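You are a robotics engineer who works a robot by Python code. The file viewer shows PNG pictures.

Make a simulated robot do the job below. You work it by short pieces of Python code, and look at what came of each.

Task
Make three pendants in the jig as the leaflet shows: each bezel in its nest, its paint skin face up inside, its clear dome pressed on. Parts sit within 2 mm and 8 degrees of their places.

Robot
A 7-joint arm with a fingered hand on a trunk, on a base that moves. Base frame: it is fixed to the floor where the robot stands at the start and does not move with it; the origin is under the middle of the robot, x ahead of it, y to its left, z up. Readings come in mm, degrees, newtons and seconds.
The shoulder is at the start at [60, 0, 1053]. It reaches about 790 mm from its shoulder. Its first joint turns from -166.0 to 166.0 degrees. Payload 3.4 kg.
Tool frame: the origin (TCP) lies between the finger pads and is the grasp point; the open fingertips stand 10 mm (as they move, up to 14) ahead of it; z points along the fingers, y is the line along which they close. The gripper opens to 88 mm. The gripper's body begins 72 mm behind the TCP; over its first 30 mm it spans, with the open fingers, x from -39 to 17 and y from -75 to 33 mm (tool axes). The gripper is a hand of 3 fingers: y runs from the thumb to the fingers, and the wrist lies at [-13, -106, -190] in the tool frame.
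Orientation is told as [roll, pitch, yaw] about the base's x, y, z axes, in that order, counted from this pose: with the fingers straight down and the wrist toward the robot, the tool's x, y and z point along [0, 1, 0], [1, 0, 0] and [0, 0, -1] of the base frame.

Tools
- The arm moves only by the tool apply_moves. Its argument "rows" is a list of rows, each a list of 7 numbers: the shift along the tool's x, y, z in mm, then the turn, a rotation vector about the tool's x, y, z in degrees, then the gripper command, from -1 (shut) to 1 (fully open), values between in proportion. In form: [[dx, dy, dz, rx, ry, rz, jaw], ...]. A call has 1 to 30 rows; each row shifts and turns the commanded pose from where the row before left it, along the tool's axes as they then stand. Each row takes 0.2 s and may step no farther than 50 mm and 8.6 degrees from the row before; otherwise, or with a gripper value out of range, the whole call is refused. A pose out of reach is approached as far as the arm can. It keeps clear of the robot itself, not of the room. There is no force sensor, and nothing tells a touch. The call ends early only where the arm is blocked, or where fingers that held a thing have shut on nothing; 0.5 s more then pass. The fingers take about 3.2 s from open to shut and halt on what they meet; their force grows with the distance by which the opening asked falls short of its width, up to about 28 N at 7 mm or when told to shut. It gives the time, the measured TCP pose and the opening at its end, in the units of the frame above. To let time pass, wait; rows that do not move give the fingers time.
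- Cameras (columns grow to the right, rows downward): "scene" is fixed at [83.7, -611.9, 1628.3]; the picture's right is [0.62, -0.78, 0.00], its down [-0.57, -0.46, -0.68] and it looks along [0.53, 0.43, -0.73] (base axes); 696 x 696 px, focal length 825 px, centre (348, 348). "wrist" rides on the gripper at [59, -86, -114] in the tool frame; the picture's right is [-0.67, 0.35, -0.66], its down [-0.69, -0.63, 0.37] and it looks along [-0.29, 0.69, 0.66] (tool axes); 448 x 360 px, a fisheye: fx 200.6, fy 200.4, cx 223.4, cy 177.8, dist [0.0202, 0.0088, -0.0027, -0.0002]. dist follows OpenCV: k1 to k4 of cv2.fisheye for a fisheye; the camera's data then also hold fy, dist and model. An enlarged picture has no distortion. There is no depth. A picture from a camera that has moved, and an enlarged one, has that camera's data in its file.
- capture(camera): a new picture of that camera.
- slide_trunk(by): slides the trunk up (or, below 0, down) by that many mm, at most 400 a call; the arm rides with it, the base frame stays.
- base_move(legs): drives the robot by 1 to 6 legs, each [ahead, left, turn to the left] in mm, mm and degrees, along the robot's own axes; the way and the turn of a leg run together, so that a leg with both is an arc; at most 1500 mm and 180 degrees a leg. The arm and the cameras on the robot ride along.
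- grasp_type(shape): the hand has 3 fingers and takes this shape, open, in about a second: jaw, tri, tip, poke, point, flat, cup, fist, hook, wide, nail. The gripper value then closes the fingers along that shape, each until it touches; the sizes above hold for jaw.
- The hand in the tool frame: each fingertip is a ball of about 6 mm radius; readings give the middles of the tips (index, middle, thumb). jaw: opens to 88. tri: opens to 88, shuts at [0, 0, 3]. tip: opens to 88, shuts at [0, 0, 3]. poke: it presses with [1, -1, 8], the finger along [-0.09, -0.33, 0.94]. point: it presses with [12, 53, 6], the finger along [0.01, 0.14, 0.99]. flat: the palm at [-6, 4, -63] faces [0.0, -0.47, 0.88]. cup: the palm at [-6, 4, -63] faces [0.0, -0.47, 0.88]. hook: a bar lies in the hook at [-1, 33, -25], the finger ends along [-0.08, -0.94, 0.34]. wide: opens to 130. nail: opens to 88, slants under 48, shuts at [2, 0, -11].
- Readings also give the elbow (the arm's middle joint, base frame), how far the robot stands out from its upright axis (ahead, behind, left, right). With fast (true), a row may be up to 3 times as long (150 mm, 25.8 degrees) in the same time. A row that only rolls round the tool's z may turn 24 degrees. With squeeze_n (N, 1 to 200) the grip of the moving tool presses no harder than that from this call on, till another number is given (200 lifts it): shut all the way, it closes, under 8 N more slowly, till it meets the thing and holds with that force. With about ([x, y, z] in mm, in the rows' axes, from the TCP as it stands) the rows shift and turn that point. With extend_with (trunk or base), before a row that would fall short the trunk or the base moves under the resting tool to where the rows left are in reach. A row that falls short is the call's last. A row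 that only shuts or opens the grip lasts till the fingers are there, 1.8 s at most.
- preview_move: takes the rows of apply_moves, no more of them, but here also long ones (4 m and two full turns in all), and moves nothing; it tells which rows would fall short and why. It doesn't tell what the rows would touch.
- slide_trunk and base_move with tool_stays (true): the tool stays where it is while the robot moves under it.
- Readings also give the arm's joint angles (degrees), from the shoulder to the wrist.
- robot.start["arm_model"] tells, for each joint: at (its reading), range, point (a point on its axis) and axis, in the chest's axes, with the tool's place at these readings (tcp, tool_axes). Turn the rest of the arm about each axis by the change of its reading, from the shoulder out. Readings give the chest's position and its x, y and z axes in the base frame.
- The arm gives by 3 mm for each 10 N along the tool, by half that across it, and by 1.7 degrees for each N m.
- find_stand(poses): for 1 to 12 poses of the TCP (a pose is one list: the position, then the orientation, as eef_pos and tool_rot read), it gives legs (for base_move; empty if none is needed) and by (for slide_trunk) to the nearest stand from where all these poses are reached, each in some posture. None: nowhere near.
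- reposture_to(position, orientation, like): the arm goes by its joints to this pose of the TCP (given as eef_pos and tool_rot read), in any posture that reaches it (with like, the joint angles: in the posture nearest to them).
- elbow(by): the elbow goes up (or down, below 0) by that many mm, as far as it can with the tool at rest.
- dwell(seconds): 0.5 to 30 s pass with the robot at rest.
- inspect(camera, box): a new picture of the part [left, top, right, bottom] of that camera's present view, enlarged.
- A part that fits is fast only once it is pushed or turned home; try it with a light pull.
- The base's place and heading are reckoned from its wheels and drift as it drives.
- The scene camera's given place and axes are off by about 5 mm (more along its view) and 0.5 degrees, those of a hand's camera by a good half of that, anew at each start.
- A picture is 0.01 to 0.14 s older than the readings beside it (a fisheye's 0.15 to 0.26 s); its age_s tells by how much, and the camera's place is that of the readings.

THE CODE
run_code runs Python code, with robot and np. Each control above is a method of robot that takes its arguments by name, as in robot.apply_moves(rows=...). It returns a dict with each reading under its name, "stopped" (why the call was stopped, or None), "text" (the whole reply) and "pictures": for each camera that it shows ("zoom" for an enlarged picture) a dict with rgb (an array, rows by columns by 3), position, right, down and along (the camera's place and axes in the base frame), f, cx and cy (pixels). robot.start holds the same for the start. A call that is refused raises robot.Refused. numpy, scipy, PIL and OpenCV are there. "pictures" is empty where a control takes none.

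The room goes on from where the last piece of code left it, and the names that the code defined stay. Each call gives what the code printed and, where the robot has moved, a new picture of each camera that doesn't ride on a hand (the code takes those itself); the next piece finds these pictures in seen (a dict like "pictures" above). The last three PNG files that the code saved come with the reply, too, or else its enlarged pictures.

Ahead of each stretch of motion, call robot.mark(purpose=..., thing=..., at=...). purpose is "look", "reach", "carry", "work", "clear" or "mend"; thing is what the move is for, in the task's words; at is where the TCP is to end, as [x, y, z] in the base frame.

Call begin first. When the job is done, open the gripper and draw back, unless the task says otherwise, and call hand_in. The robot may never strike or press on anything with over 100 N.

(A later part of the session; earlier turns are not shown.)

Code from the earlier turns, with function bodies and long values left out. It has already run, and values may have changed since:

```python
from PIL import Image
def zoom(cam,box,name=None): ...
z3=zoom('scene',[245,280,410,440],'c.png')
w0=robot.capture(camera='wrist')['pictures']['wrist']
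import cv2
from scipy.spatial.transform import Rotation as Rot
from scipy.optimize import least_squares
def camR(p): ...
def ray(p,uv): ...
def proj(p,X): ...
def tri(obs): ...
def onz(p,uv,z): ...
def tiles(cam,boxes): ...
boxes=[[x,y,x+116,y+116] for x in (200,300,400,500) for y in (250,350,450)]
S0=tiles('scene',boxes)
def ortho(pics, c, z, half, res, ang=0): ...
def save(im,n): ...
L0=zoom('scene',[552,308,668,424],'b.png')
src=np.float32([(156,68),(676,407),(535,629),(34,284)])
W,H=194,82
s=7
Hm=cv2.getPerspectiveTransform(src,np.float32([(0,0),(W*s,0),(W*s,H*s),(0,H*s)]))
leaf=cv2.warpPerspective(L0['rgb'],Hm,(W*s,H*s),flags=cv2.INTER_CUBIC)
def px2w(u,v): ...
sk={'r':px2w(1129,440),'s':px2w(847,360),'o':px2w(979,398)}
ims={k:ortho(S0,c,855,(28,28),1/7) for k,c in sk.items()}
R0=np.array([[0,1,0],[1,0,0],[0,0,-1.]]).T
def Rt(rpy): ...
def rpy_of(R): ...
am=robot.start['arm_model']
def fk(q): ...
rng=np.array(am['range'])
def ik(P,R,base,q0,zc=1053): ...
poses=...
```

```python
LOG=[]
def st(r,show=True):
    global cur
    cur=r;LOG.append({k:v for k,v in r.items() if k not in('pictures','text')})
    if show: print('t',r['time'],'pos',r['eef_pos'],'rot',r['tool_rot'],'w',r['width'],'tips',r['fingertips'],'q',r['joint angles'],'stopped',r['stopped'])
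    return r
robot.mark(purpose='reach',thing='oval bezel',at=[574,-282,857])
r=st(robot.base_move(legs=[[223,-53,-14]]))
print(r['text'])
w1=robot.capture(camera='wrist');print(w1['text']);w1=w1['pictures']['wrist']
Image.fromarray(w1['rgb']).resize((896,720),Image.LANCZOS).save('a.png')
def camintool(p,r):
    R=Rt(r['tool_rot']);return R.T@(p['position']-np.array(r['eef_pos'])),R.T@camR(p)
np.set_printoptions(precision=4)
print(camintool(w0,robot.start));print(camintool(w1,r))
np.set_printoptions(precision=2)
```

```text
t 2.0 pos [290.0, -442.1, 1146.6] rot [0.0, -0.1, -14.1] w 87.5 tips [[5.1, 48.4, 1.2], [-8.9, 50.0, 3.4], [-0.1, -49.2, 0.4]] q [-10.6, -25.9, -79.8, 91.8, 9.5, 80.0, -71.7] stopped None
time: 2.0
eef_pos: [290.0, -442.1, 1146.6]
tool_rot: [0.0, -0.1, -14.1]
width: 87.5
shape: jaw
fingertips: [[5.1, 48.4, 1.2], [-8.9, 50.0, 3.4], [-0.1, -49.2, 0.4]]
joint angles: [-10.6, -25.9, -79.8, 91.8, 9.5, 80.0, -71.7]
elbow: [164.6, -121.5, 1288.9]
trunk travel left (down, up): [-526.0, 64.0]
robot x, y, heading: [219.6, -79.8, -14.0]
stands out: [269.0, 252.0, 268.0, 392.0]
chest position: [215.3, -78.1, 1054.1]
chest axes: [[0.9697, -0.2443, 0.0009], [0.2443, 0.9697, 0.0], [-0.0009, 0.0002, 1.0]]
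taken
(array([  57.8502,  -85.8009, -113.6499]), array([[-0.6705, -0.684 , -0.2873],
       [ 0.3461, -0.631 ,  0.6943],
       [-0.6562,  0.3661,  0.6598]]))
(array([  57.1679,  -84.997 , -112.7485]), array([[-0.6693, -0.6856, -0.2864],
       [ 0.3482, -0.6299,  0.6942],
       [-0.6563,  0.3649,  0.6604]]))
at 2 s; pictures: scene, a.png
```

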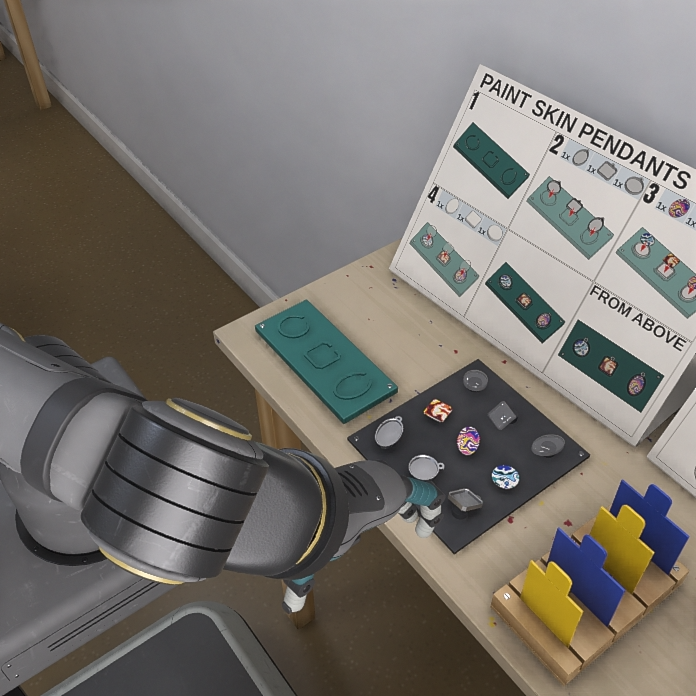

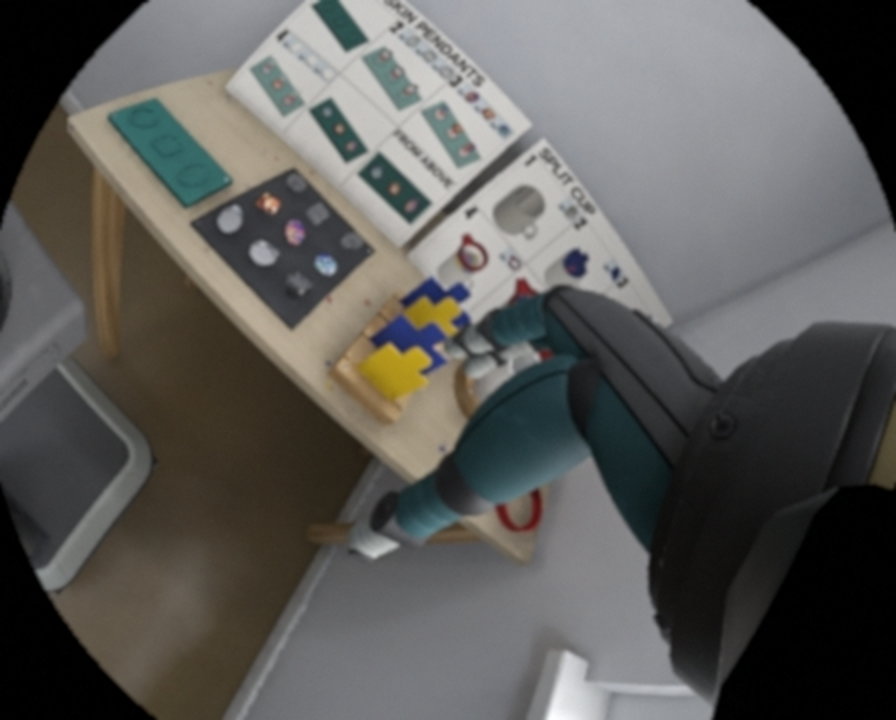

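```python
import time
def fproj(p,X):
    q=(np.atleast_2d(X)-p['position'])@camR(p)
    rr=np.hypot(q[:,0],q[:,1]);th=np.arctan2(rr,q[:,2]);k=p['dist']
    td=th*(1+k[0]*th**2+k[1]*th**4+k[2]*th**6+k[3]*th**8)
    return np.stack([p['cx']+p['f']*td*q[:,0]/rr,p['cy']+p['fy']*td*q[:,1]/rr],1),np.degrees(th)
ST={}
ROI=np.array([[x,y,850] for x in range(490,800,10) for y in range(-500,0,10) if x>570+(y-6)*0.249])
def wstation(name,roi=ROI,maxang=66):
    w=robot.capture(camera='wrist')['pictures']['wrist']
    uv,th=fproj(w,roi);ok=(th<maxang)&(uv[:,0]>0)&(uv[:,0]<448)&(uv[:,1]>0)&(uv[:,1]<360)
    cells=sorted({(int(u//56),int(v//56)) for u,v in uv[ok]})
    bx=[]
    for i,j in cells:
        x=min(max(i*56-9,0),448-74);y=min(max(j*56-9,0),360-74);bx.append([x,y,x+74,y+74])
    T=[]
    for b in bx:
        try:T+=tiles('wrist',[b])
        except robot.Refused as e: print('ref',b,e)
    ST[name]=dict(kind='w',full=w,tiles=T,P=np.array(w['position'],float),R=camR(w),read=LOG[-1] if LOG else None)
    return ST[name]
ST['S0']=dict(kind='s',tiles=S0,P=np.array(S0[0]['position'],float),R=camR(S0[0]))
t0=time.time();s=wstation('w1');print(len(s['tiles']),time.time()-t0)
def jaw(w): return float(np.clip(w/44-1,-1,1))
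def path_rows(P0,Ra,j0,wps,vmax=40,wmax=7.5,nmin=2):
    """wps: list of (pos,R,jaw); smooth spline-free blend: piecewise linear path, corners rounded, eased speed"""
    Ps=[np.array(P0,float)]+[np.array(w[0],float) for w in wps];Rs=[Ra]+[w[1] for w in wps];Js=[j0]+[w[2] for w in wps]
    rv=[Rot.from_matrix(Rs[i].T@Rs[i+1]).as_rotvec() for i in range(len(wps))]
    vs=[w[3] if len(w)>3 else vmax for w in wps]
    L=np.array([max(np.linalg.norm(Ps[i+1]-Ps[i])/vs[i],np.degrees(np.linalg.norm(rv[i]))/wmax,1e-3) for i in range(len(wps))])
    C=np.r_[0,np.cumsum(L)];n=max(nmin,int(np.ceil(C[-1]+1)))
    wgt=np.ones(n)
    if n>2: wgt[0]=wgt[-1]=0.5
    ss=np.cumsum(wgt)/wgt.sum()*C[-1]
    rows=[];Pp,Rp=Ps[0],Rs[0]
    for s in ss:
        i=min(np.searchsorted(C,s-1e-9)-1,len(wps)-1);i=max(i,0);t=min((s-C[i])/L[i],1)
        P=Ps[i]+(Ps[i+1]-Ps[i])*t;R=Rs[i]@Rot.from_rotvec(rv[i]*t).as_matrix();j=Js[i]+(Js[i+1]-Js[i])*t
        rows.append([*map(float,Rp.T@(P-Pp)),*map(float,np.degrees(Rot.from_matrix(Rp.T@R).as_rotvec())),float(j)]);Pp,Rp=P,R
    return rows
CMD=dict(P=np.array(cur['eef_pos'],float),R=Rt(cur['tool_rot']),j=1.0)
def go(wps,preview=False,**kw):
    sq=kw.pop('squeeze_n',None)
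    rows=path_rows(CMD['P'],CMD['R'],CMD['j'],wps,**kw)
    if preview: print(robot.preview_move(rows=rows)['text']);return rows
    r=robot.apply_moves(rows=rows,**({'squeeze_n':sq} if sq else {}))
    CMD.update(P=np.array(wps[-1][0],float),R=wps[-1][1],j=wps[-1][2])
    st(r);LOG[-1]['cmd']=dict(CMD);return r
wp=[((490,-325,1010),Rt([0,0,-55]),jaw(62))]
go(wp,preview=True)
robot.mark(purpose='reach',thing='oval bezel',at=[574,-282,857])
r=go(wp);print(r['text'])
s=wstation('w2');print(len(s['tiles']))
Image.fromarray(s['full']['rgb']).resize((896,720),Image.LANCZOS).save('a.png')
print(camintool(s['full'],r)[0])
```

```text
12 8.292405366897583
every row is in reach
fingertips at the last pose, as now bent (base frame): [[523.0, -363.0, 1008.0], [512.0, -372.0, 1007.0], [462.0, -285.0, 1009.0]]
t 4.2 pos [489.5, -325.3, 1010.2] rot [0.0, 0.0, -55.2] w 63.2 tips [[5.5, 36.1, 3.6], [-8.6, 36.8, 2.9], [0.2, -37.1, 2.2]] q [38.8, -26.8, 5.3, 141.8, -4.5, 28.2, 10.9] stopped None
time: 4.2
eef_pos: [489.5, -325.3, 1010.2]
tool_rot: [0.0, 0.0, -55.2]
width: 63.2
shape: jaw
fingertips: [[5.5, 36.1, 3.6], [-8.6, 36.8, 2.9], [0.2, -37.1, 2.2]]
joint angles: [38.8, -26.8, 5.3, 141.8, -4.5, 28.2, 10.9]
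elbow: [222.2, -24.4, 1300.9]
joints allow a turn about the tool's z of: [190.0, -80.0]
trunk travel left (down, up): [-526.0, 64.0]
robot x, y, heading: [219.5, -79.7, -14.0]
stands out: [370.0, 252.0, 268.0, 274.0]
chest position: [215.4, -77.7, 1054.1]
chest axes: [[0.9698, -0.2441, 0.0008], [0.2441, 0.9698, -0.0005], [-0.0007, 0.0006, 1.0]]
17
[  58.75  -85.94 -114.9 ]
at 4 s; pictures: scene, a.png
```

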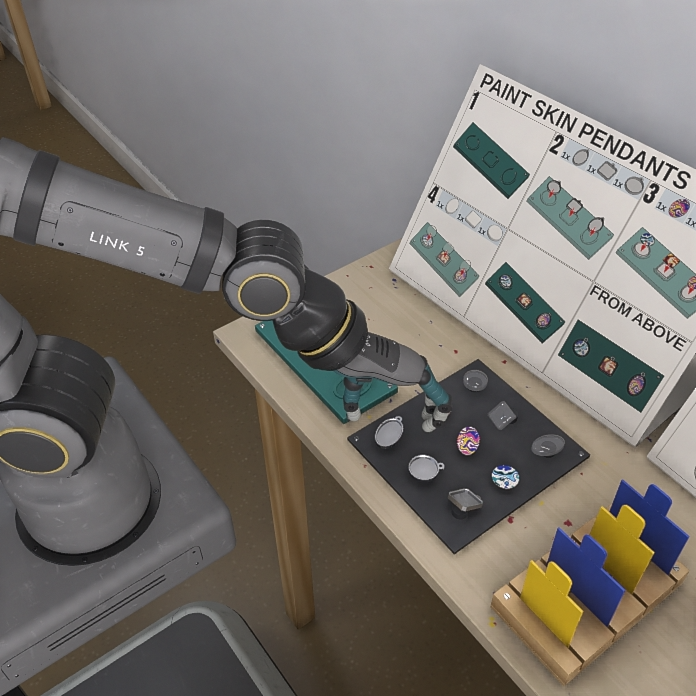

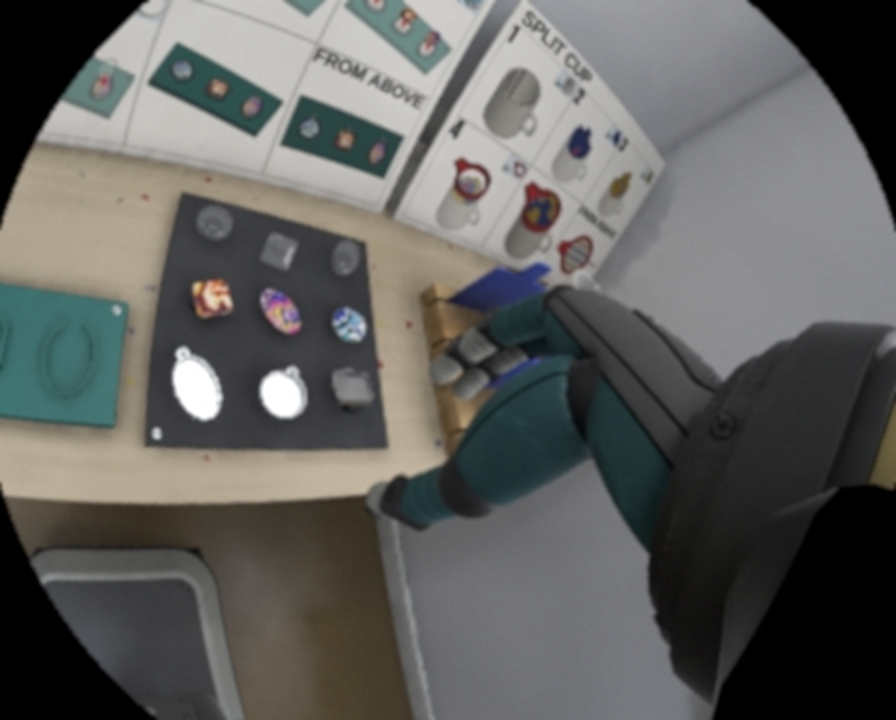

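```python
SC=robot.start['pictures']['scene']
def sstation(name,pts):
    bx=[]
    for X in np.atleast_2d(pts):
        u,v=proj(SC,np.array(X,float))[0];x=int(np.clip(u-58,0,580));y=int(np.clip(v-58,0,580));bx.append([x,y,x+116,y+116])
    T=tiles('scene',bx)
    ST[name]=dict(kind='s',tiles=T,P=np.array(T[0]['position'],float),R=camR(T[0]),read=LOG[-1]);return ST[name]
def handtiles(name):
    s=ST[name];r=s['read'];R=Rt(r['tool_rot']);P=np.array(r['eef_pos'])
    for t in r['fingertips'][::2]:
        u,v=fproj(s['full'],P+R@np.array(t))[0][0];s['tiles']+=tiles('wrist',[[int(u-37),int(v-37),int(u-37)+74,int(v-37)+74]])
s=sstation('s2',[cur['eef_pos']]);handtiles('w2')
save(s['tiles'][0]['rgb'],'b.png')
r=go([((572,-283,912),Rt([0,0,-82]),jaw(46))],vmax=30)
s=wstation('w3');print(len(s['tiles']));handtiles('w3')
Image.fromarray(s['full']['rgb']).resize((896,720),Image.LANCZOS).save('a.png')
print(camintool(s['full'],r)[0])
s=sstation('s3',[(572,-283,885)]);save(s['tiles'][0]['rgb'],'c.png')
```

```text
t 6.0 pos [570.5, -282.4, 913.3] rot [0.0, -0.2, -82.1] w 45.7 tips [[5.4, 28.7, 4.0], [-9.1, 28.5, 3.1], [-0.6, -28.9, 2.5]] q [106.8, -16.4, 99.9, 134.8, -35.5, 29.6, 93.2] stopped None
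29
[  59.54  -84.53 -113.5 ]
at 6 s; pictures: scene, b.png, a.png, c.png
```

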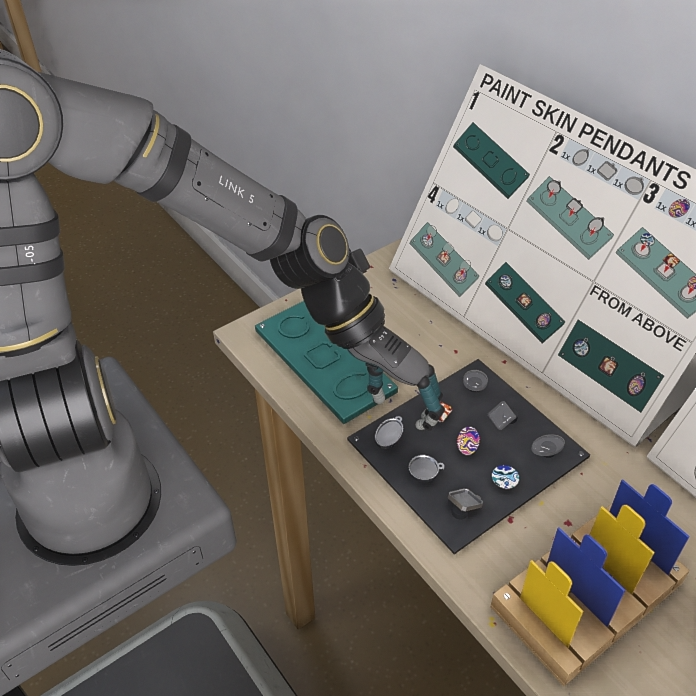

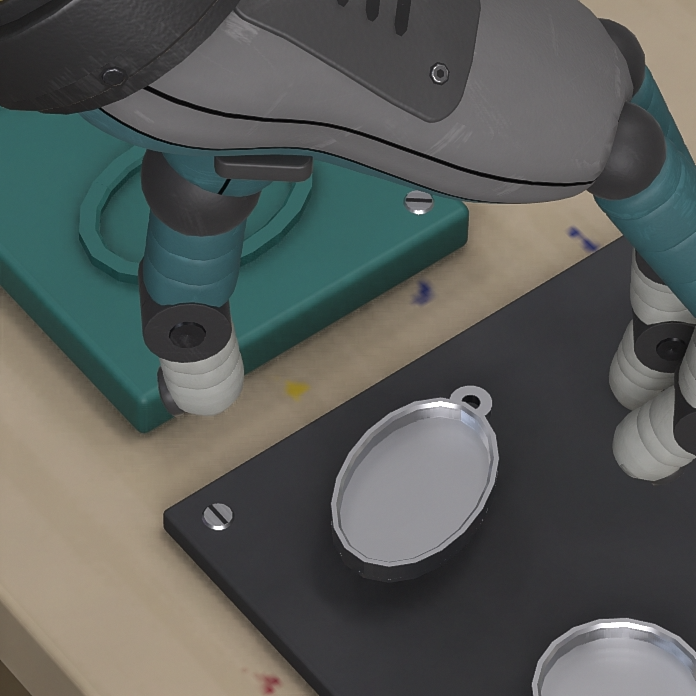

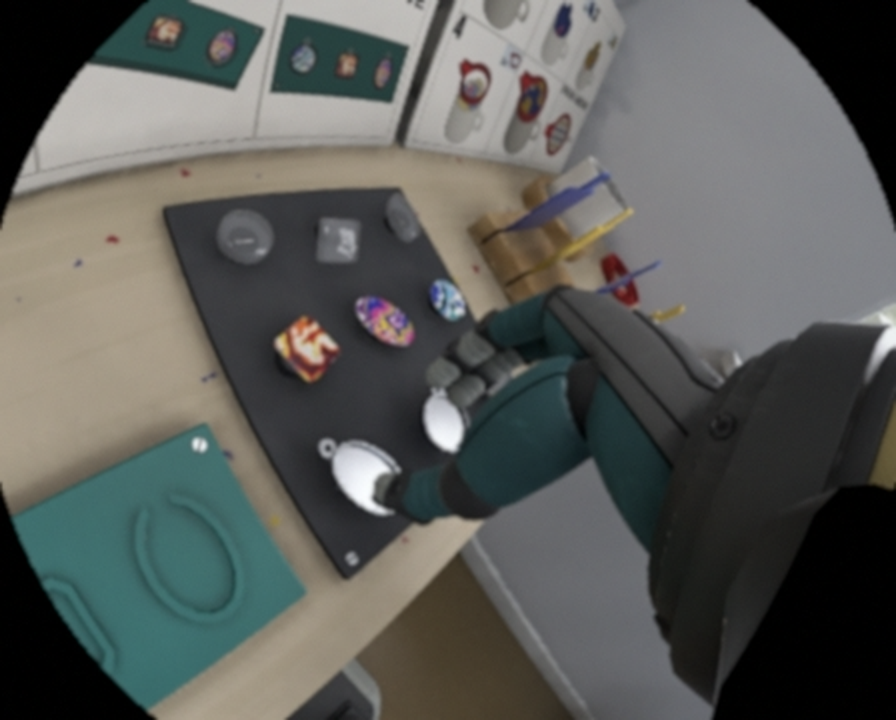

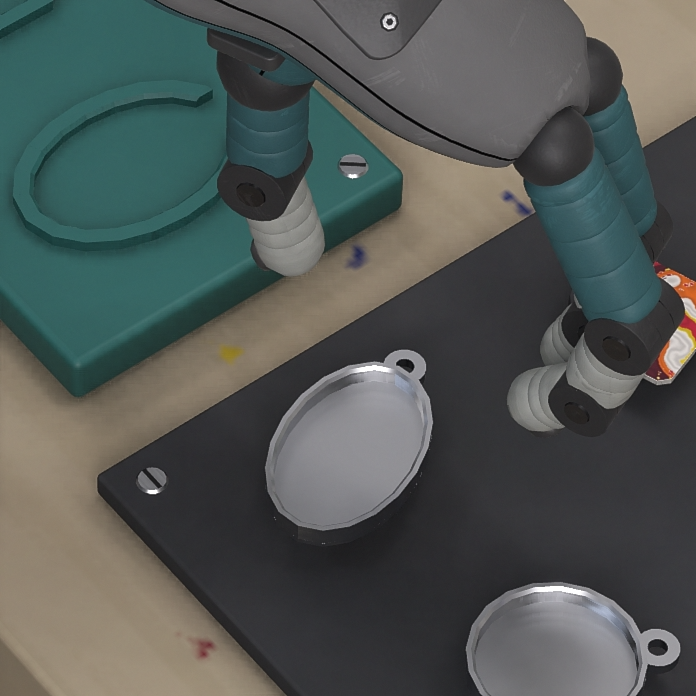

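```python
def norm_xy(s,X):
    q=(np.atleast_2d(X)-s['P'])@s['R'];return q[:,:2]/np.maximum(q[:,2:],1e-6)
def sample(s,X,interp=cv2.INTER_LINEAR):
    sh=X.shape[:-1];xy=norm_xy(s,X.reshape(-1,3))
    out=np.zeros((len(xy),3),np.float32);best=np.full(len(xy),1.0)
    for p in s['tiles']:
        H,W=p['rgb'].shape[:2]
        u=p['cx']+p['f']*xy[:,0]-0.5;v=p['cy']+p['f']*xy[:,1]-0.5
        m=np.minimum(np.minimum(u,W-1-u),np.minimum(v,H-1-v))
        sc=np.where(m>1,np.minimum(m,8)*p['f']+m,0);ok=sc>best
        if not ok.any(): continue
        n=int(ok.sum());pad=(-n)%1000
        uu=np.r_[u[ok],np.zeros(pad)].astype(np.float32).reshape(-1,1000);vv=np.r_[v[ok],np.zeros(pad)].astype(np.float32).reshape(-1,1000)
        out[ok]=cv2.remap(p['rgb'].astype(np.float32),uu,vv,interp).reshape(-1,3)[:n];best[ok]=sc[ok]
    return out.reshape(*sh,3)
def grid(c,half,res,Rp=np.eye(3)):
    if np.isscalar(half): half=(half,half)
    n=int(round(2*half[0]/res));m=int(round(2*half[1]/res))
    u,v=np.meshgrid((np.arange(n)-n/2+.5)*res,(np.arange(m)-m/2+.5)*res)
    return np.array(c,float)-v[...,None]*Rp[:,0]-u[...,None]*Rp[:,1]
def u8(a): return np.clip(a,0,255).astype(np.uint8)
for s in ST.values(): s.setdefault('P0',s['P'].copy());s.setdefault('R0',s['R'].copy())
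G=grid((630,-270,841),(260,170),0.7)
save(u8(np.vstack([np.hstack([sample(ST['S0'],G),sample(ST['w1'],G)]),np.hstack([sample(ST['w2'],G),sample(ST['w3'],G)])])),'a.png')
```

```text
at 6 s; pictures: a.png
```

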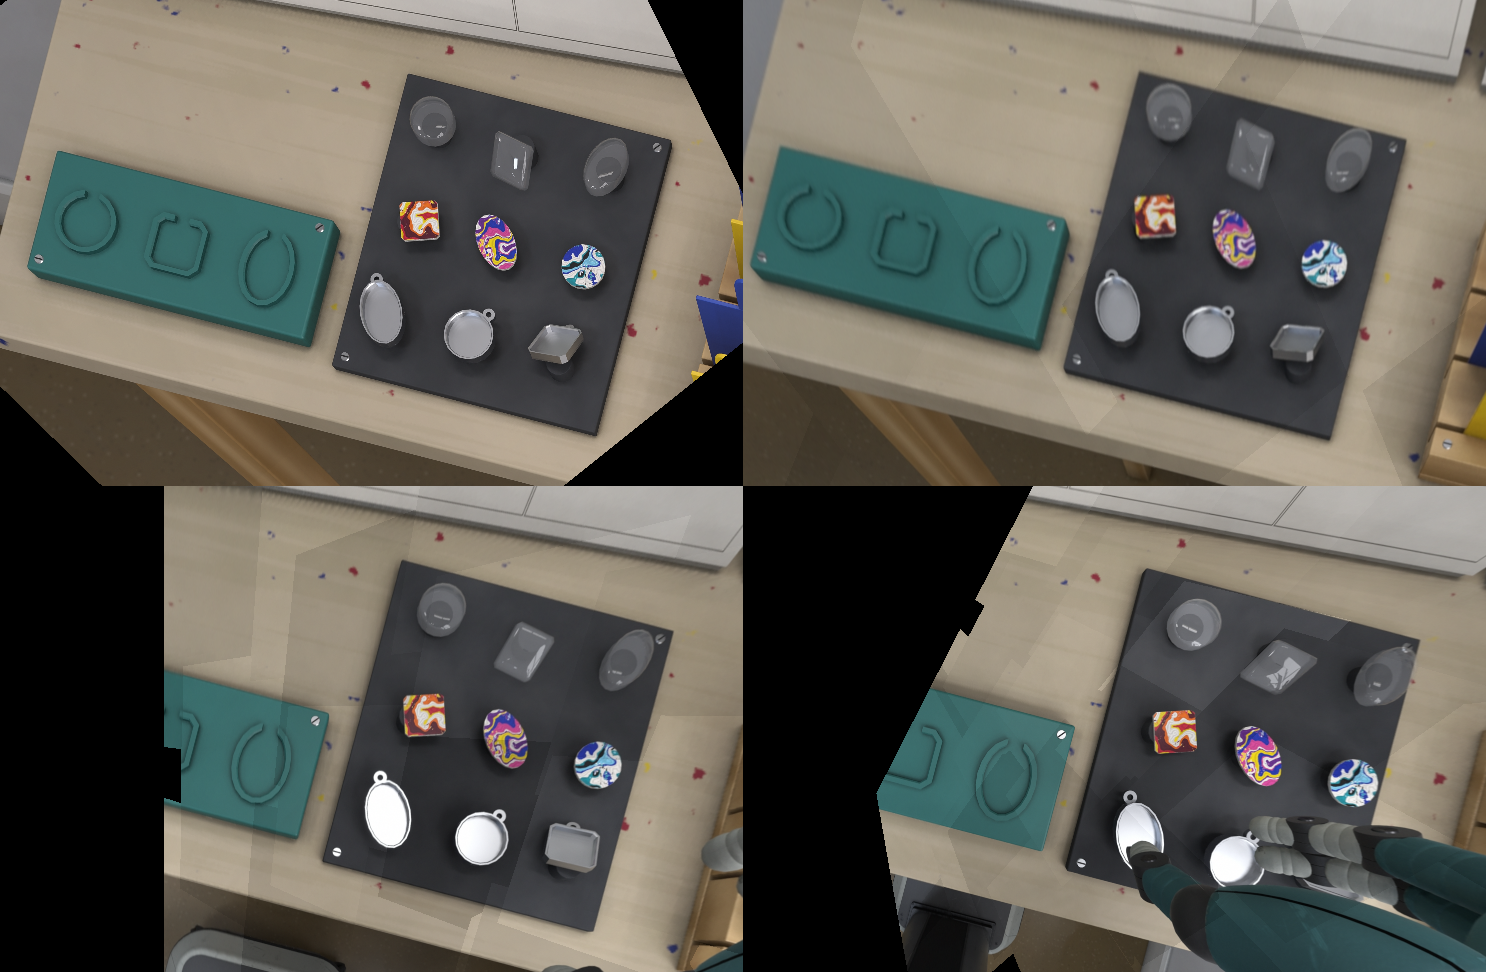

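```python
LM={}
for i,(u,v) in enumerate([(77,46),(135,45),(285,50),(450,50),(366,85),(335,89),(288,91),(187,118),(28,178),(514,77),(367,209),(341,255),(334,305),(391,392),(632,331),(705,280),(654,274),(677,184),(175,12)]):
    LM['t%d'%i]=dict(X=np.array([630-(v-243)*.7,-270-(u-371.5)*.7,841.]),g='table',h=5)
for k,c in sk.items(): LM['sk'+k]=dict(X=np.array([*c,855.]),g='skin',h=9)
for l in LM.values(): l['xy']=norm_xy(ST['S0'],l['X'])[0]
def feat(im,g):
    if g=='table':
        im=cv2.GaussianBlur(im,(0,0),1.5)+8
        return np.stack([np.log(im[...,0]/im[...,1]),np.log(im[...,2]/im[...,1])],-1).astype(np.float32)
    return cv2.GaussianBlur(im,(0,0),1.0)
def peak(m):
    j,i=np.unravel_index(np.argmax(m),m.shape)
    if not(0<i<m.shape[1]-1 and 0<j<m.shape[0]-1): return None
    dx=.5*(m[j,i-1]-m[j,i+1])/(m[j,i-1]-2*m[j,i]+m[j,i+1]);dy=.5*(m[j-1,i]-m[j+1,i])/(m[j-1,i]-2*m[j,i]+m[j+1,i])
    return i+dx-(m.shape[1]-1)/2,j+dy-(m.shape[0]-1)/2,m[j,i]
OBS={}
def match(name,rng_=3,off=(0,0,0),thr=0.85,skip=()):
    s=ST[name];o={};res=.2
    for k,l in LM.items():
        if k in skip: continue
        c=l['X']+off
        if ((c-s['P'])@s['R'])[2]<10: continue
        I=sample(s,grid(c,l['h']+rng_,res))
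        if (I.sum(-1)==0).mean()>0.02: continue
        T=sample(ST['S0'],grid(l['X'],l['h'],res))
        p=peak(cv2.matchTemplate(feat(I,l['g']),feat(T,l['g']),cv2.TM_CCOEFF_NORMED))
        if p is None or p[2]<thr: continue
        d=np.array([-p[1]*res,-p[0]*res,0])
        # refer to the landmark's fixed scene ray
        dr=ST['S0']['R']@np.r_[l['xy'],1];Xs=ST['S0']['P']+dr*(l['X'][2]-ST['S0']['P'][2])/dr[2]
        o[k]=(norm_xy(s,c+d+(Xs-l['X']))[0],round(float(p[2]),2),(d+off).round(1))
    OBS[name]=o;return o
for n in('w1','w2','w3'):
    o=match(n,7,np.array([-2,7,0]));print(n,{k:(v[1],list(v[2][:2])) for k,v in o.items()})
```

```text
w1 {'t0': (0.85, [np.float64(0.3), np.float64(13.8)]), 't1': (0.89, [np.float64(0.2), np.float64(13.0)]), 't3': (0.97, [np.float64(-0.3), np.float64(9.7)]), 't4': (0.96, [np.float64(-0.7), np.float64(10.0)]), 't5': (0.91, [np.float64(-0.6), np.float64(10.3)]), 't7': (0.91, [np.float64(-0.6), np.float64(12.0)]), 't8': (0.93, [np.float64(-1.0), np.float64(13.8)]), 't9': (0.88, [np.float64(-0.9), np.float64(9.0)]), 't10': (0.9, [np.float64(-1.7), np.float64(9.4)]), 't11': (0.97, [np.float64(-2.2), np.float64(9.5)]), 't12': (0.98, [np.float64(-2.4), np.float64(9.4)]), 't13': (0.97, [np.float64(-2.9), np.float64(8.6)]), 't14': (0.98, [np.float64(-2.6), np.float64(7.1)]), 't15': (0.98, [np.float64(-2.4), np.float64(6.8)]), 't16': (0.98, [np.float64(-2.4), np.float64(7.1)]), 't17': (0.94, [np.float64(-1.9), np.float64(7.3)]), 't18': (0.87, [np.float64(0.5), np.float64(12.7)]), 'skr': (0.94, [np.float64(-1.6), np.float64(6.4)]), 'sks': (0.95, [np.float64(-1.1), np.float64(8.3)]), 'sko': (0.89, [np.float64(-1.4), np.float64(7.4)])}
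w2 {'t2': (0.97, [np.float64(0.6), np.float64(10.1)]), 't3': (0.99, [np.float64(-0.5), np.float64(7.2)]), 't4': (0.99, [np.float64(-0.4), np.float64(8.7)]), 't5': (0.99, [np.float64(-0.3), np.float64(9.2)]), 't6': (0.95, [np.float64(-0.1), np.float64(10.1)]), 't9': (0.97, [np.float64(-1.2), np.float64(6.3)]), 't10': (0.91, [np.float64(-2.4), np.float64(8.8)]), 't11': (0.94, [np.float64(-3.2), np.float64(8.8)]), 't12': (0.99, [np.float64(-3.5), np.float64(9.3)]), 't13': (0.99, [np.float64(-4.8), np.float64(8.5)]), 't14': (0.88, [np.float64(-5.8), np.float64(4.8)]), 't15': (0.99, [np.float64(-5.2), np.float64(4.2)]), 't16': (0.99, [np.float64(-4.9), np.float64(4.9)]), 't17': (0.98, [np.float64(-3.9), np.float64(4.2)]), 'skr': (0.96, [np.float64(-5.2), np.float64(3.2)]), 'sks': (0.98, [np.float64(-3.5), np.float64(6.1)]), 'sko': (0.92, [np.float64(-4.3), np.float64(4.7)])}
w3 {'t3': (1.0, [np.float64(-5.1), np.float64(7.9)]), 't4': (1.0, [np.float64(-4.9), np.float64(9.2)]), 't5': (1.0, [np.float64(-4.8), np.float64(9.6)]), 't6': (0.98, [np.float64(-4.5), np.float64(10.4)]), 't9': (0.98, [np.float64(-5.9), np.float64(7.1)]), 't10': (0.92, [np.float64(-6.5), np.float64(9.3)]), 't12': (0.95, [np.float64(-7.4), np.float64(9.4)]), 't15': (0.98, [np.float64(-8.9), np.float64(5.7)]), 't16': (0.92, [np.float64(-8.6), np.float64(6.0)]), 'sks': (0.98, [np.float64(-8.6), np.float64(5.7)])}
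at 6 s; pictures: none, as the robot has not moved
```

```python
def rv(d): return Rot.from_rotvec(np.radians(d)).as_matrix()
CAL=dict(sc=np.zeros(6),he=np.zeros(6),zt=841.,zs=855.,d={})
TIPS=[]  # (station name, wrist station name, finger idx, xy)
def nominal_mount():
    c=[camintool(s['full'],s['read']) for s in ST.values() if s['kind']=='w']+[camintool(w0,robot.start)]
    t=np.clip(np.mean([a for a,b in c],0),[58.6,-86.4,-114.4],[59.4,-85.6,-113.6])
    return t,Rot.from_matrix([b for a,b in c]).mean().as_matrix()
MT,MR=nominal_mount()
def setw(n,he,d):
    s=ST[n];Rtool=s['R0']@MR.T;Ptool=s['P0']-Rtool@MT
    s['Pt0'],s['Rt0']=Ptool,Rtool
    Rtool=rv(d[3:])@Rtool;Ptool=Ptool+d[:3]
    s['Pt'],s['Rt']=Ptool,Rtool
    s['P']=Ptool+Rtool@(MT+he[:3]);s['R']=Rtool@MR@rv(he[3:])
def sets(sc):
    for s in ST.values():
        if s['kind']=='s':
            s.setdefault('P0',s['P'].copy());s.setdefault('R0',s['R'].copy())
            s['P']=s['P0']+sc[:3];s['R']=s['R0']@rv(sc[3:])
def setlm(zt,zs):
    S=ST['S0']
    for l in LM.values():
        dr=S['R']@np.r_[l['xy'],1];z={'table':zt,'skin':zs}.get(l['g']) or zt+l['dz']
        l['X']=S['P']+dr*(z-S['P'][2])/dr[2]
def raydev(s,xy,X):
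    q=(X-s['P'])@s['R'];d=np.r_[xy,1];d/=np.linalg.norm(d);return np.cross(q,d),np.linalg.norm(q)
def BA(sp=0.4,sr=0.08,verbose=True):
    names=list(OBS)
    def f(x):
        sets(x[:6]);setlm(x[12],x[13]);res=[x[:3]/6,x[3:6]/.6,x[6:9]/3,x[9:12]/.3]
        for i,n in enumerate(names):
            d=x[14+6*i:20+6*i];setw(n,x[6:12],d);res+=[d[:3]/sp,d[3:]/sr]
            for k,o in OBS[n].items():
                e,dist=raydev(ST[n],o[0],LM[k]['X']);e=e/(0.06+dist*2.5e-4);res.append(e/(1+e@e/9)**.25)
        for sn,wn,fi,xy in TIPS:
            w=ST[wn];e,_=raydev(ST[sn],xy,w['Pt']+w['Rt']@np.array(w['read']['fingertips'][fi]));res.append(e/0.5)
        return np.concatenate(res)
    x0=np.r_[CAL['sc'],CAL['he'],CAL['zt'],CAL['zs'],np.concatenate([CAL['d'].get(n,np.zeros(6)) for n in names])]
    so=least_squares(f,x0,method='lm');x=so.x;f(x)
    CAL.update(sc=x[:6],he=x[6:12],zt=x[12],zs=x[13])
    for i,n in enumerate(names): CAL['d'][n]=x[14+6*i:20+6*i]
    sd=np.sqrt(np.diag(np.linalg.inv(so.jac.T@so.jac)))
    print('cost',2*so.cost,'sc',x[:6],'he',x[6:12],'+-',sd[6:12],'z',x[12:14],sd[12:14])
    if verbose:
        for n in names: print(n,CAL['d'][n],'rms',np.sqrt(np.mean([np.sum(raydev(ST[n],o[0],LM[k]['X'])[0]**2) for k,o in OBS[n].items()])).round(3),len(OBS[n]),'tool',ST[n]['Pt'],rpy_of(ST[n]['Rt']))
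BA()
for n in('w1','w2','w3'): match(n,2)
BA()
```

```text
cost 57.80284591311504 sc [-5.69 -1.69 -0.03  0.47 -0.58  0.07] he [ 1.55 -1.1  -0.1   0.07 -0.09 -0.22] +- [1.42 1.27 2.7  0.15 0.09 0.14] z [843.71 859.85] [2.87 2.85]
w1 [ 0.02  0.19  0.22  0.13 -0.03 -0.18] rms 0.116 20 tool [ 290.16 -443.6  1145.92] [  0.03  -0.07 -14.27]
w2 [-0.24 -0.43 -0.76  0.03  0.15  0.13] rms 0.177 17 tool [ 489.67 -325.29 1010.58] [  0.05   0.04 -54.99]
w3 [ 0.25  0.24  0.54 -0.11  0.02  0.07] rms 0.086 10 tool [ 571.82 -282.98  913.55] [ -0.04  -0.24 -82.01]
cost 59.1624811429389 sc [-5.95 -1.72 -0.14  0.49 -0.58  0.07] he [ 1.53 -1.17 -0.13  0.07 -0.1  -0.23] +- [1.42 1.26 2.7  0.15 0.09 0.14] z [843.66 859.86] [2.87 2.85]
w1 [ 0.02  0.19  0.22  0.13 -0.04 -0.18] rms 0.117 20 tool [ 290.16 -443.6  1145.92] [  0.04  -0.07 -14.27]
w2 [-0.24 -0.43 -0.75  0.04  0.15  0.13] rms 0.188 17 tool [ 489.67 -325.3  1010.59] [  0.06   0.05 -54.99]
w3 [ 0.25  0.25  0.53 -0.11  0.03  0.07] rms 0.074 12 tool [ 571.82 -282.98  913.55] [ -0.05  -0.24 -82.01]
at 6 s; pictures: none, as the robot has not moved
```

```python
def viewframe(s,c):
    z=s['P']-c;z/=np.linalg.norm(z);up=np.array([0,0,1.])-z*z[2]
    if np.linalg.norm(up)<.2: up=np.array([1.,0,0])-z*z[0]
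    up/=np.linalg.norm(up);return np.stack([up,np.cross(z,up),z],1)
class VV:
    def __init__(s_,s,c,half,res):
        s_.s=s;s_.c=np.array(c,float);s_.F=viewframe(s,s_.c);s_.res=res
        s_.im=u8(sample(s,grid(c,half,res,s_.F),cv2.INTER_CUBIC)).copy();s_.H,s_.W=s_.im.shape[:2];s_.P=s['P'].copy();s_.R=s['R'].copy()
    def px(s_,X):
        d=np.atleast_2d(X)-s_.P;t=((s_.c-s_.P)@s_.F[:,2])/(d@s_.F[:,2]);Y=(s_.P+d*t[:,None]-s_.c)@s_.F
        return np.stack([-Y[:,1]/s_.res+s_.W/2-.5,-Y[:,0]/s_.res+s_.H/2-.5],1)
    def xy(s_,u,v):
        X=s_.c-(v-s_.H/2+.5)*s_.res*s_.F[:,0]-(u-s_.W/2+.5)*s_.res*s_.F[:,1];q=(X-s_.P)@s_.R;return q[:2]/q[2]
    def poly(s_,X,col=(255,0,0),closed=True):
        cv2.polylines(s_.im,[np.round(s_.px(X)*16).astype(np.int32)],closed,col,1,cv2.LINE_AA,4)
    def ball(s_,X,r=6,col=(255,0,0)):
        p=np.round(s_.px(X)[0]*16).astype(int);cv2.circle(s_.im,(int(p[0]),int(p[1])),int(16*r/s_.res*np.linalg.norm(s_.c-s_.P)/np.linalg.norm(X-s_.P)),col,1,cv2.LINE_AA,4)
    def gain(s_,g): s_.im=u8(255*(s_.im/255.)**g).copy();return s_
def tipw(wn,i): w=ST[wn];return w['Pt']+w['Rt']@np.array(w['read']['fingertips'][i])
rowsim=[];TV={}
for sn,wn in(('s2','w2'),('w2','w2'),('s3','w3'),('w3','w3')):
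    r_=[]
    for i in range(3):
        v=VV(ST[sn],tipw(wn,i),12,0.075).gain(.7);v.ball(tipw(wn,i));r_.append(v.im);TV[sn,i]=v
    rowsim.append(np.vstack(r_))
save(np.hstack(rowsim),'a.png')
```

```text
at 6 s; pictures: a.png
```

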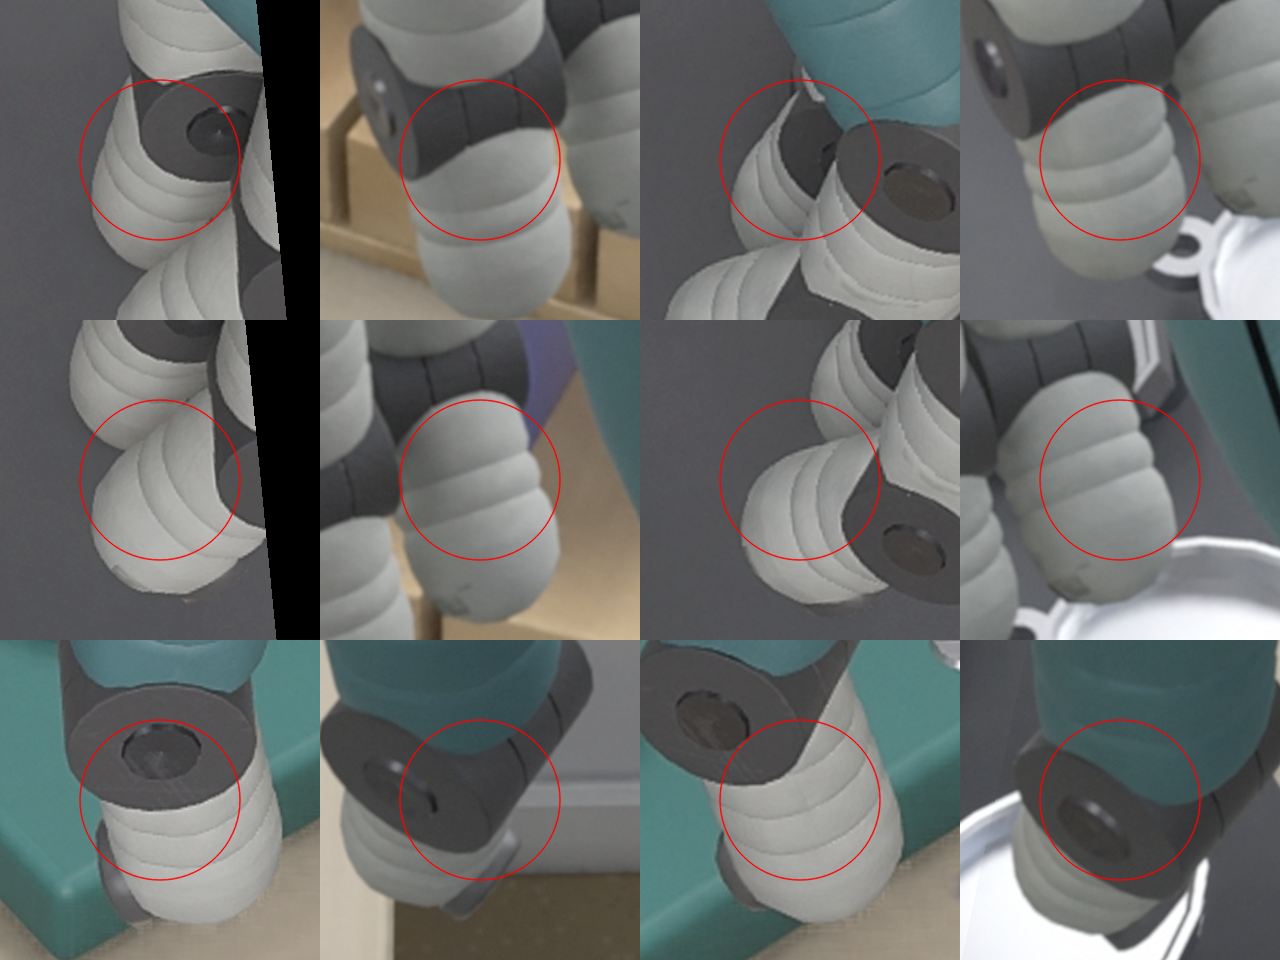

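```python
tc={('s2',0):(172,192),('s2',1):(173,195),('s2',2):(199,201),('w2',0):(174,240),('w2',1):(162,224),('w2',2):(103,184),
('s3',0):(172,190),('s3',1):(182,204),('s3',2):(181,199),('w3',0):(149,201),('w3',1):(139,206),('w3',2):(135,210)}
def tri2(obs):
    A=np.zeros((3,3));b=np.zeros(3);rs=[]
    for s,xy in obs:
        d=s['R']@np.r_[xy,1];d/=np.linalg.norm(d);M=np.eye(3)-np.outer(d,d);A+=M;b+=M@s['P'];rs.append((s['P'],d))
    X=np.linalg.solve(A,b);return X,np.array([np.linalg.norm(np.cross(X-o,d)) for o,d in rs])
def showtips():
  for sn,wn in(('s2','w2'),('s3','w3')):
    for i in range(3):
        X,e=tri2([(ST[n],TV[n,i].xy(*tc[n,i])) for n in(sn,wn)]);w=ST[wn];Xt=w['Rt'].T@(X-w['Pt'])
        print(wn,i,Xt,Xt-w['read']['fingertips'][i],e)
showtips()
TIPS[:]=[(n,'w'+n[1],i,TV[n,i].xy(*uv)) for (n,i),uv in tc.items()]
BA();showtips()
print(robot.capture(camera='wrist').keys())
print(robot.preview_move(rows=[[0,0,0,0,0,0,CMD['j']]]))
for n in('w1','w2','w3'): print(n,ST[n]['full']['position'],ST[n]['tiles'][0]['position'],ST[n]['tiles'][-1]['position'],ST[n]['Pt0'],ST[n]['read']['eef_pos'])
```

```text
w2 0 [ 5.87 35.87  9.96] [ 0.37 -0.23  6.36] [1.78 1.78]
w2 1 [-8.22 37.22  8.76] [0.38 0.42 5.86] [0.91 0.91]
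w2 2 [  1.57 -33.47   8.06] [1.37 3.63 5.86] [0.79 0.79]
w3 0 [ 6.18 29.23  8.36] [0.78 0.53 4.36] [0.15 0.15]
w3 1 [-8.25 30.02  8.62] [0.85 1.52 5.52] [0.06 0.06]
w3 2 [  1.12 -27.98   8.36] [1.72 0.92 5.86] [0.03 0.03]
cost 176.78465032045148 sc [-8.44 -3.88  7.69  0.53 -0.71 -0.13] he [ 0.51 -3.08 -6.48  0.24 -0.2  -0.39] +- [0.35 0.31 0.36 0.09 0.06 0.09] z [848.74 865.03] [0.42 0.41]
w1 [-0.15  0.03  0.4   0.13 -0.08 -0.19] rms 0.123 20 tool [ 289.99 -443.77 1146.1 ] [  0.05  -0.11 -14.28]
w2 [-0.06 -0.4  -0.72  0.07  0.15  0.13] rms 0.186 17 tool [ 489.85 -325.26 1010.63] [  0.08   0.08 -54.99]
w3 [ 0.26  0.39  0.28 -0.08  0.06  0.05] rms 0.075 12 tool [ 571.83 -282.84  913.29] [ -0.08  -0.21 -82.03]
w2 0 [ 5.14 34.6   4.17] [-0.36 -1.5   0.57] [1.67 1.67]
w2 1 [-9.01 36.02  2.97] [-0.41 -0.78  0.07] [0.8 0.8]
w2 2 [  0.49 -34.97   2.33] [0.29 2.13 0.13] [0.91 0.91]
w3 0 [ 5.37 28.15  2.7 ] [-0.03 -0.55 -1.3 ] [0.1 0.1]
w3 1 [-9.14 29.01  2.97] [-0.04  0.51 -0.13] [0.11 0.11]
w3 2 [  0.   -29.29   2.76] [ 0.6  -0.39  0.26] [0.05 0.05]
dict_keys(['stopped', 'text', 'taken', 'pictures'])
{'stopped': None, 'text': 'every row is in reach\nfingertips at the last pose, as now bent (base frame): [[582.0, -312.0, 908.0], [568.0, -314.0, 909.0], [569.0, -255.0, 909.0]]', 'every row is in reach': '', 'fingertips at the last pose, as now bent (base frame)': [[582.0, -312.0, 908.0], [568.0, -314.0, 909.0], [569.0, -255.0, 909.0]], 'pictures': {}}
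w1 [ 221.3 -365.9 1259.2] [ 221.3 -365.9 1259.2] [ 221.3 -365.9 1259.2] [ 290.14 -443.79 1145.7 ] [290.0, -442.1, 1146.6]
w2 [ 488.7 -221.2 1125.1] [ 488.7 -221.2 1125.1] [ 488.7 -221.2 1125.1] [ 489.91 -324.86 1011.34] [489.5, -325.3, 1010.2]
w3 [ 617.8 -190.1 1026.5] [ 617.8 -190.1 1026.5] [ 617.8 -190.1 1026.5] [ 571.57 -283.22  913.01] [570.5, -282.4, 913.3]
at 6 s; pictures: scene
```

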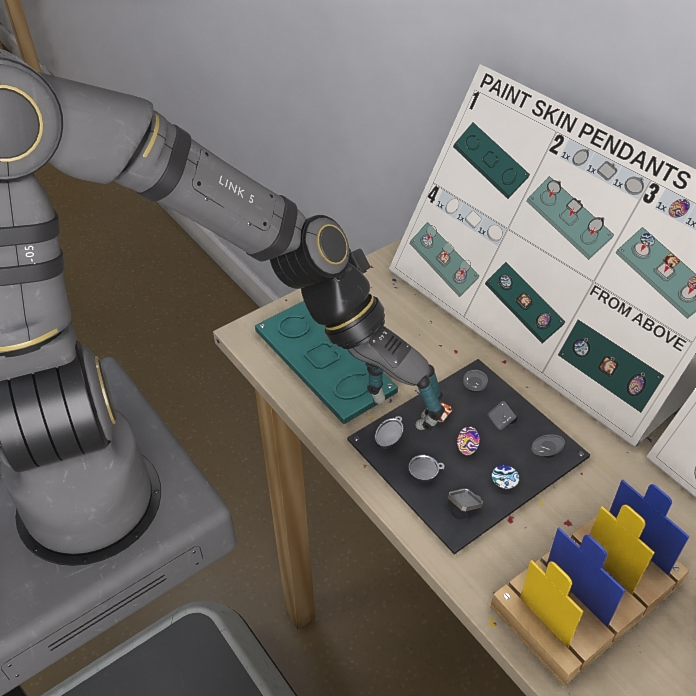

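```python
TIPS[:]=[t for t in TIPS if t[0]!='w2' and not(t[0]=='s3' and t[2]==0)]
for n in('w1','w2','w3'): match(n,2)
BA();showtips()
def fromS0(c,z0,z):
    S=ST['S0'];q=(np.array([*c,z0])-S['P0'])@S['R0'];d=S['R']@q;return S['P']+d*(z-S['P'][2])/d[2]
ZT=CAL['zt']
init={'bo':fromS0(px2w(781,517),855,ZT+21),'br':fromS0(px2w(932,556),855,ZT+21),'bs':fromS0(px2w(1082,568),855,ZT+19),
'dr':fromS0(px2w(870,190),855,ZT+18),'ds':fromS0(px2w(1007,257),855,ZT+16),'do':fromS0(px2w(1168,268),855,ZT+18),
'nr':fromS0(px2w(274,361),855,ZT+15),'ns':fromS0(px2w(429,401),855,ZT+15),'no':fromS0(px2w(584,441),855,ZT+15)}
for k in sk: init['s'+k]=LM['sk'+k]['X'].copy()
print(init)
save(np.vstack([np.hstack([VV(ST[n],init[k],30,0.13).gain(.8).im for n in('S0','w2','w3')]) for k in('bo','br','no')]),'a.png')
```

```text
cost 81.13708255708349 sc [-7.77 -3.16  6.81  0.5  -0.7  -0.1 ] he [ 0.34 -2.98 -5.94  0.22 -0.19 -0.36] +- [0.4  0.34 0.41 0.1  0.06 0.09] z [848.75 865.  ] [0.47 0.45]
w1 [ 0.06  0.32  0.33  0.13 -0.06 -0.18] rms 0.126 20 tool [ 290.2  -443.48 1146.03] [  0.04  -0.1  -14.27]
w2 [-0.1  -0.42 -0.73  0.05  0.14  0.14] rms 0.182 17 tool [ 489.81 -325.28 1010.61] [  0.07   0.05 -54.98]
w3 [ 0.08  0.11  0.37 -0.1   0.04  0.07] rms 0.075 12 tool [ 571.65 -283.11  913.38] [ -0.06  -0.23 -82.02]
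w2 0 [ 5.05 34.48  4.43] [-0.45 -1.62  0.83] [1.74 1.74]
w2 1 [-9.07 35.89  3.23] [-0.47 -0.91  0.33] [0.87 0.87]
w2 2 [  0.47 -34.99   2.54] [0.27 2.11 0.34] [0.86 0.86]
w3 0 [ 5.29 27.95  2.93] [-0.11 -0.75 -1.07] [0.13 0.13]
w3 1 [-9.18 28.8   3.19] [-0.08  0.3   0.09] [0.09 0.09]
w3 2 [ -0.02 -29.39   2.95] [ 0.58 -0.49  0.45] [0.04 0.04]
{'bo': array([ 561.74, -273.39,  869.75]), 'br': array([ 546.34, -333.96,  869.75]), 'bs': array([ 542.93, -393.32,  867.75]), 'dr': array([ 694.65, -306.44,  866.75]), 'ds': array([ 669.4 , -361.04,  864.75]), 'do': array([ 663.51, -426.24,  866.75]), 'nr': array([627.98, -64.82, 863.75]), 'ns': array([ 611.95, -127.87,  863.75]), 'no': array([ 595.95, -190.8 ,  863.75]), 'sr': array([ 595.93, -410.86,  865.  ]), 'ss': array([ 627.82, -297.19,  865.  ]), 'so': array([ 612.65, -350.45,  865.  ])}
at 6 s; pictures: a.png
```

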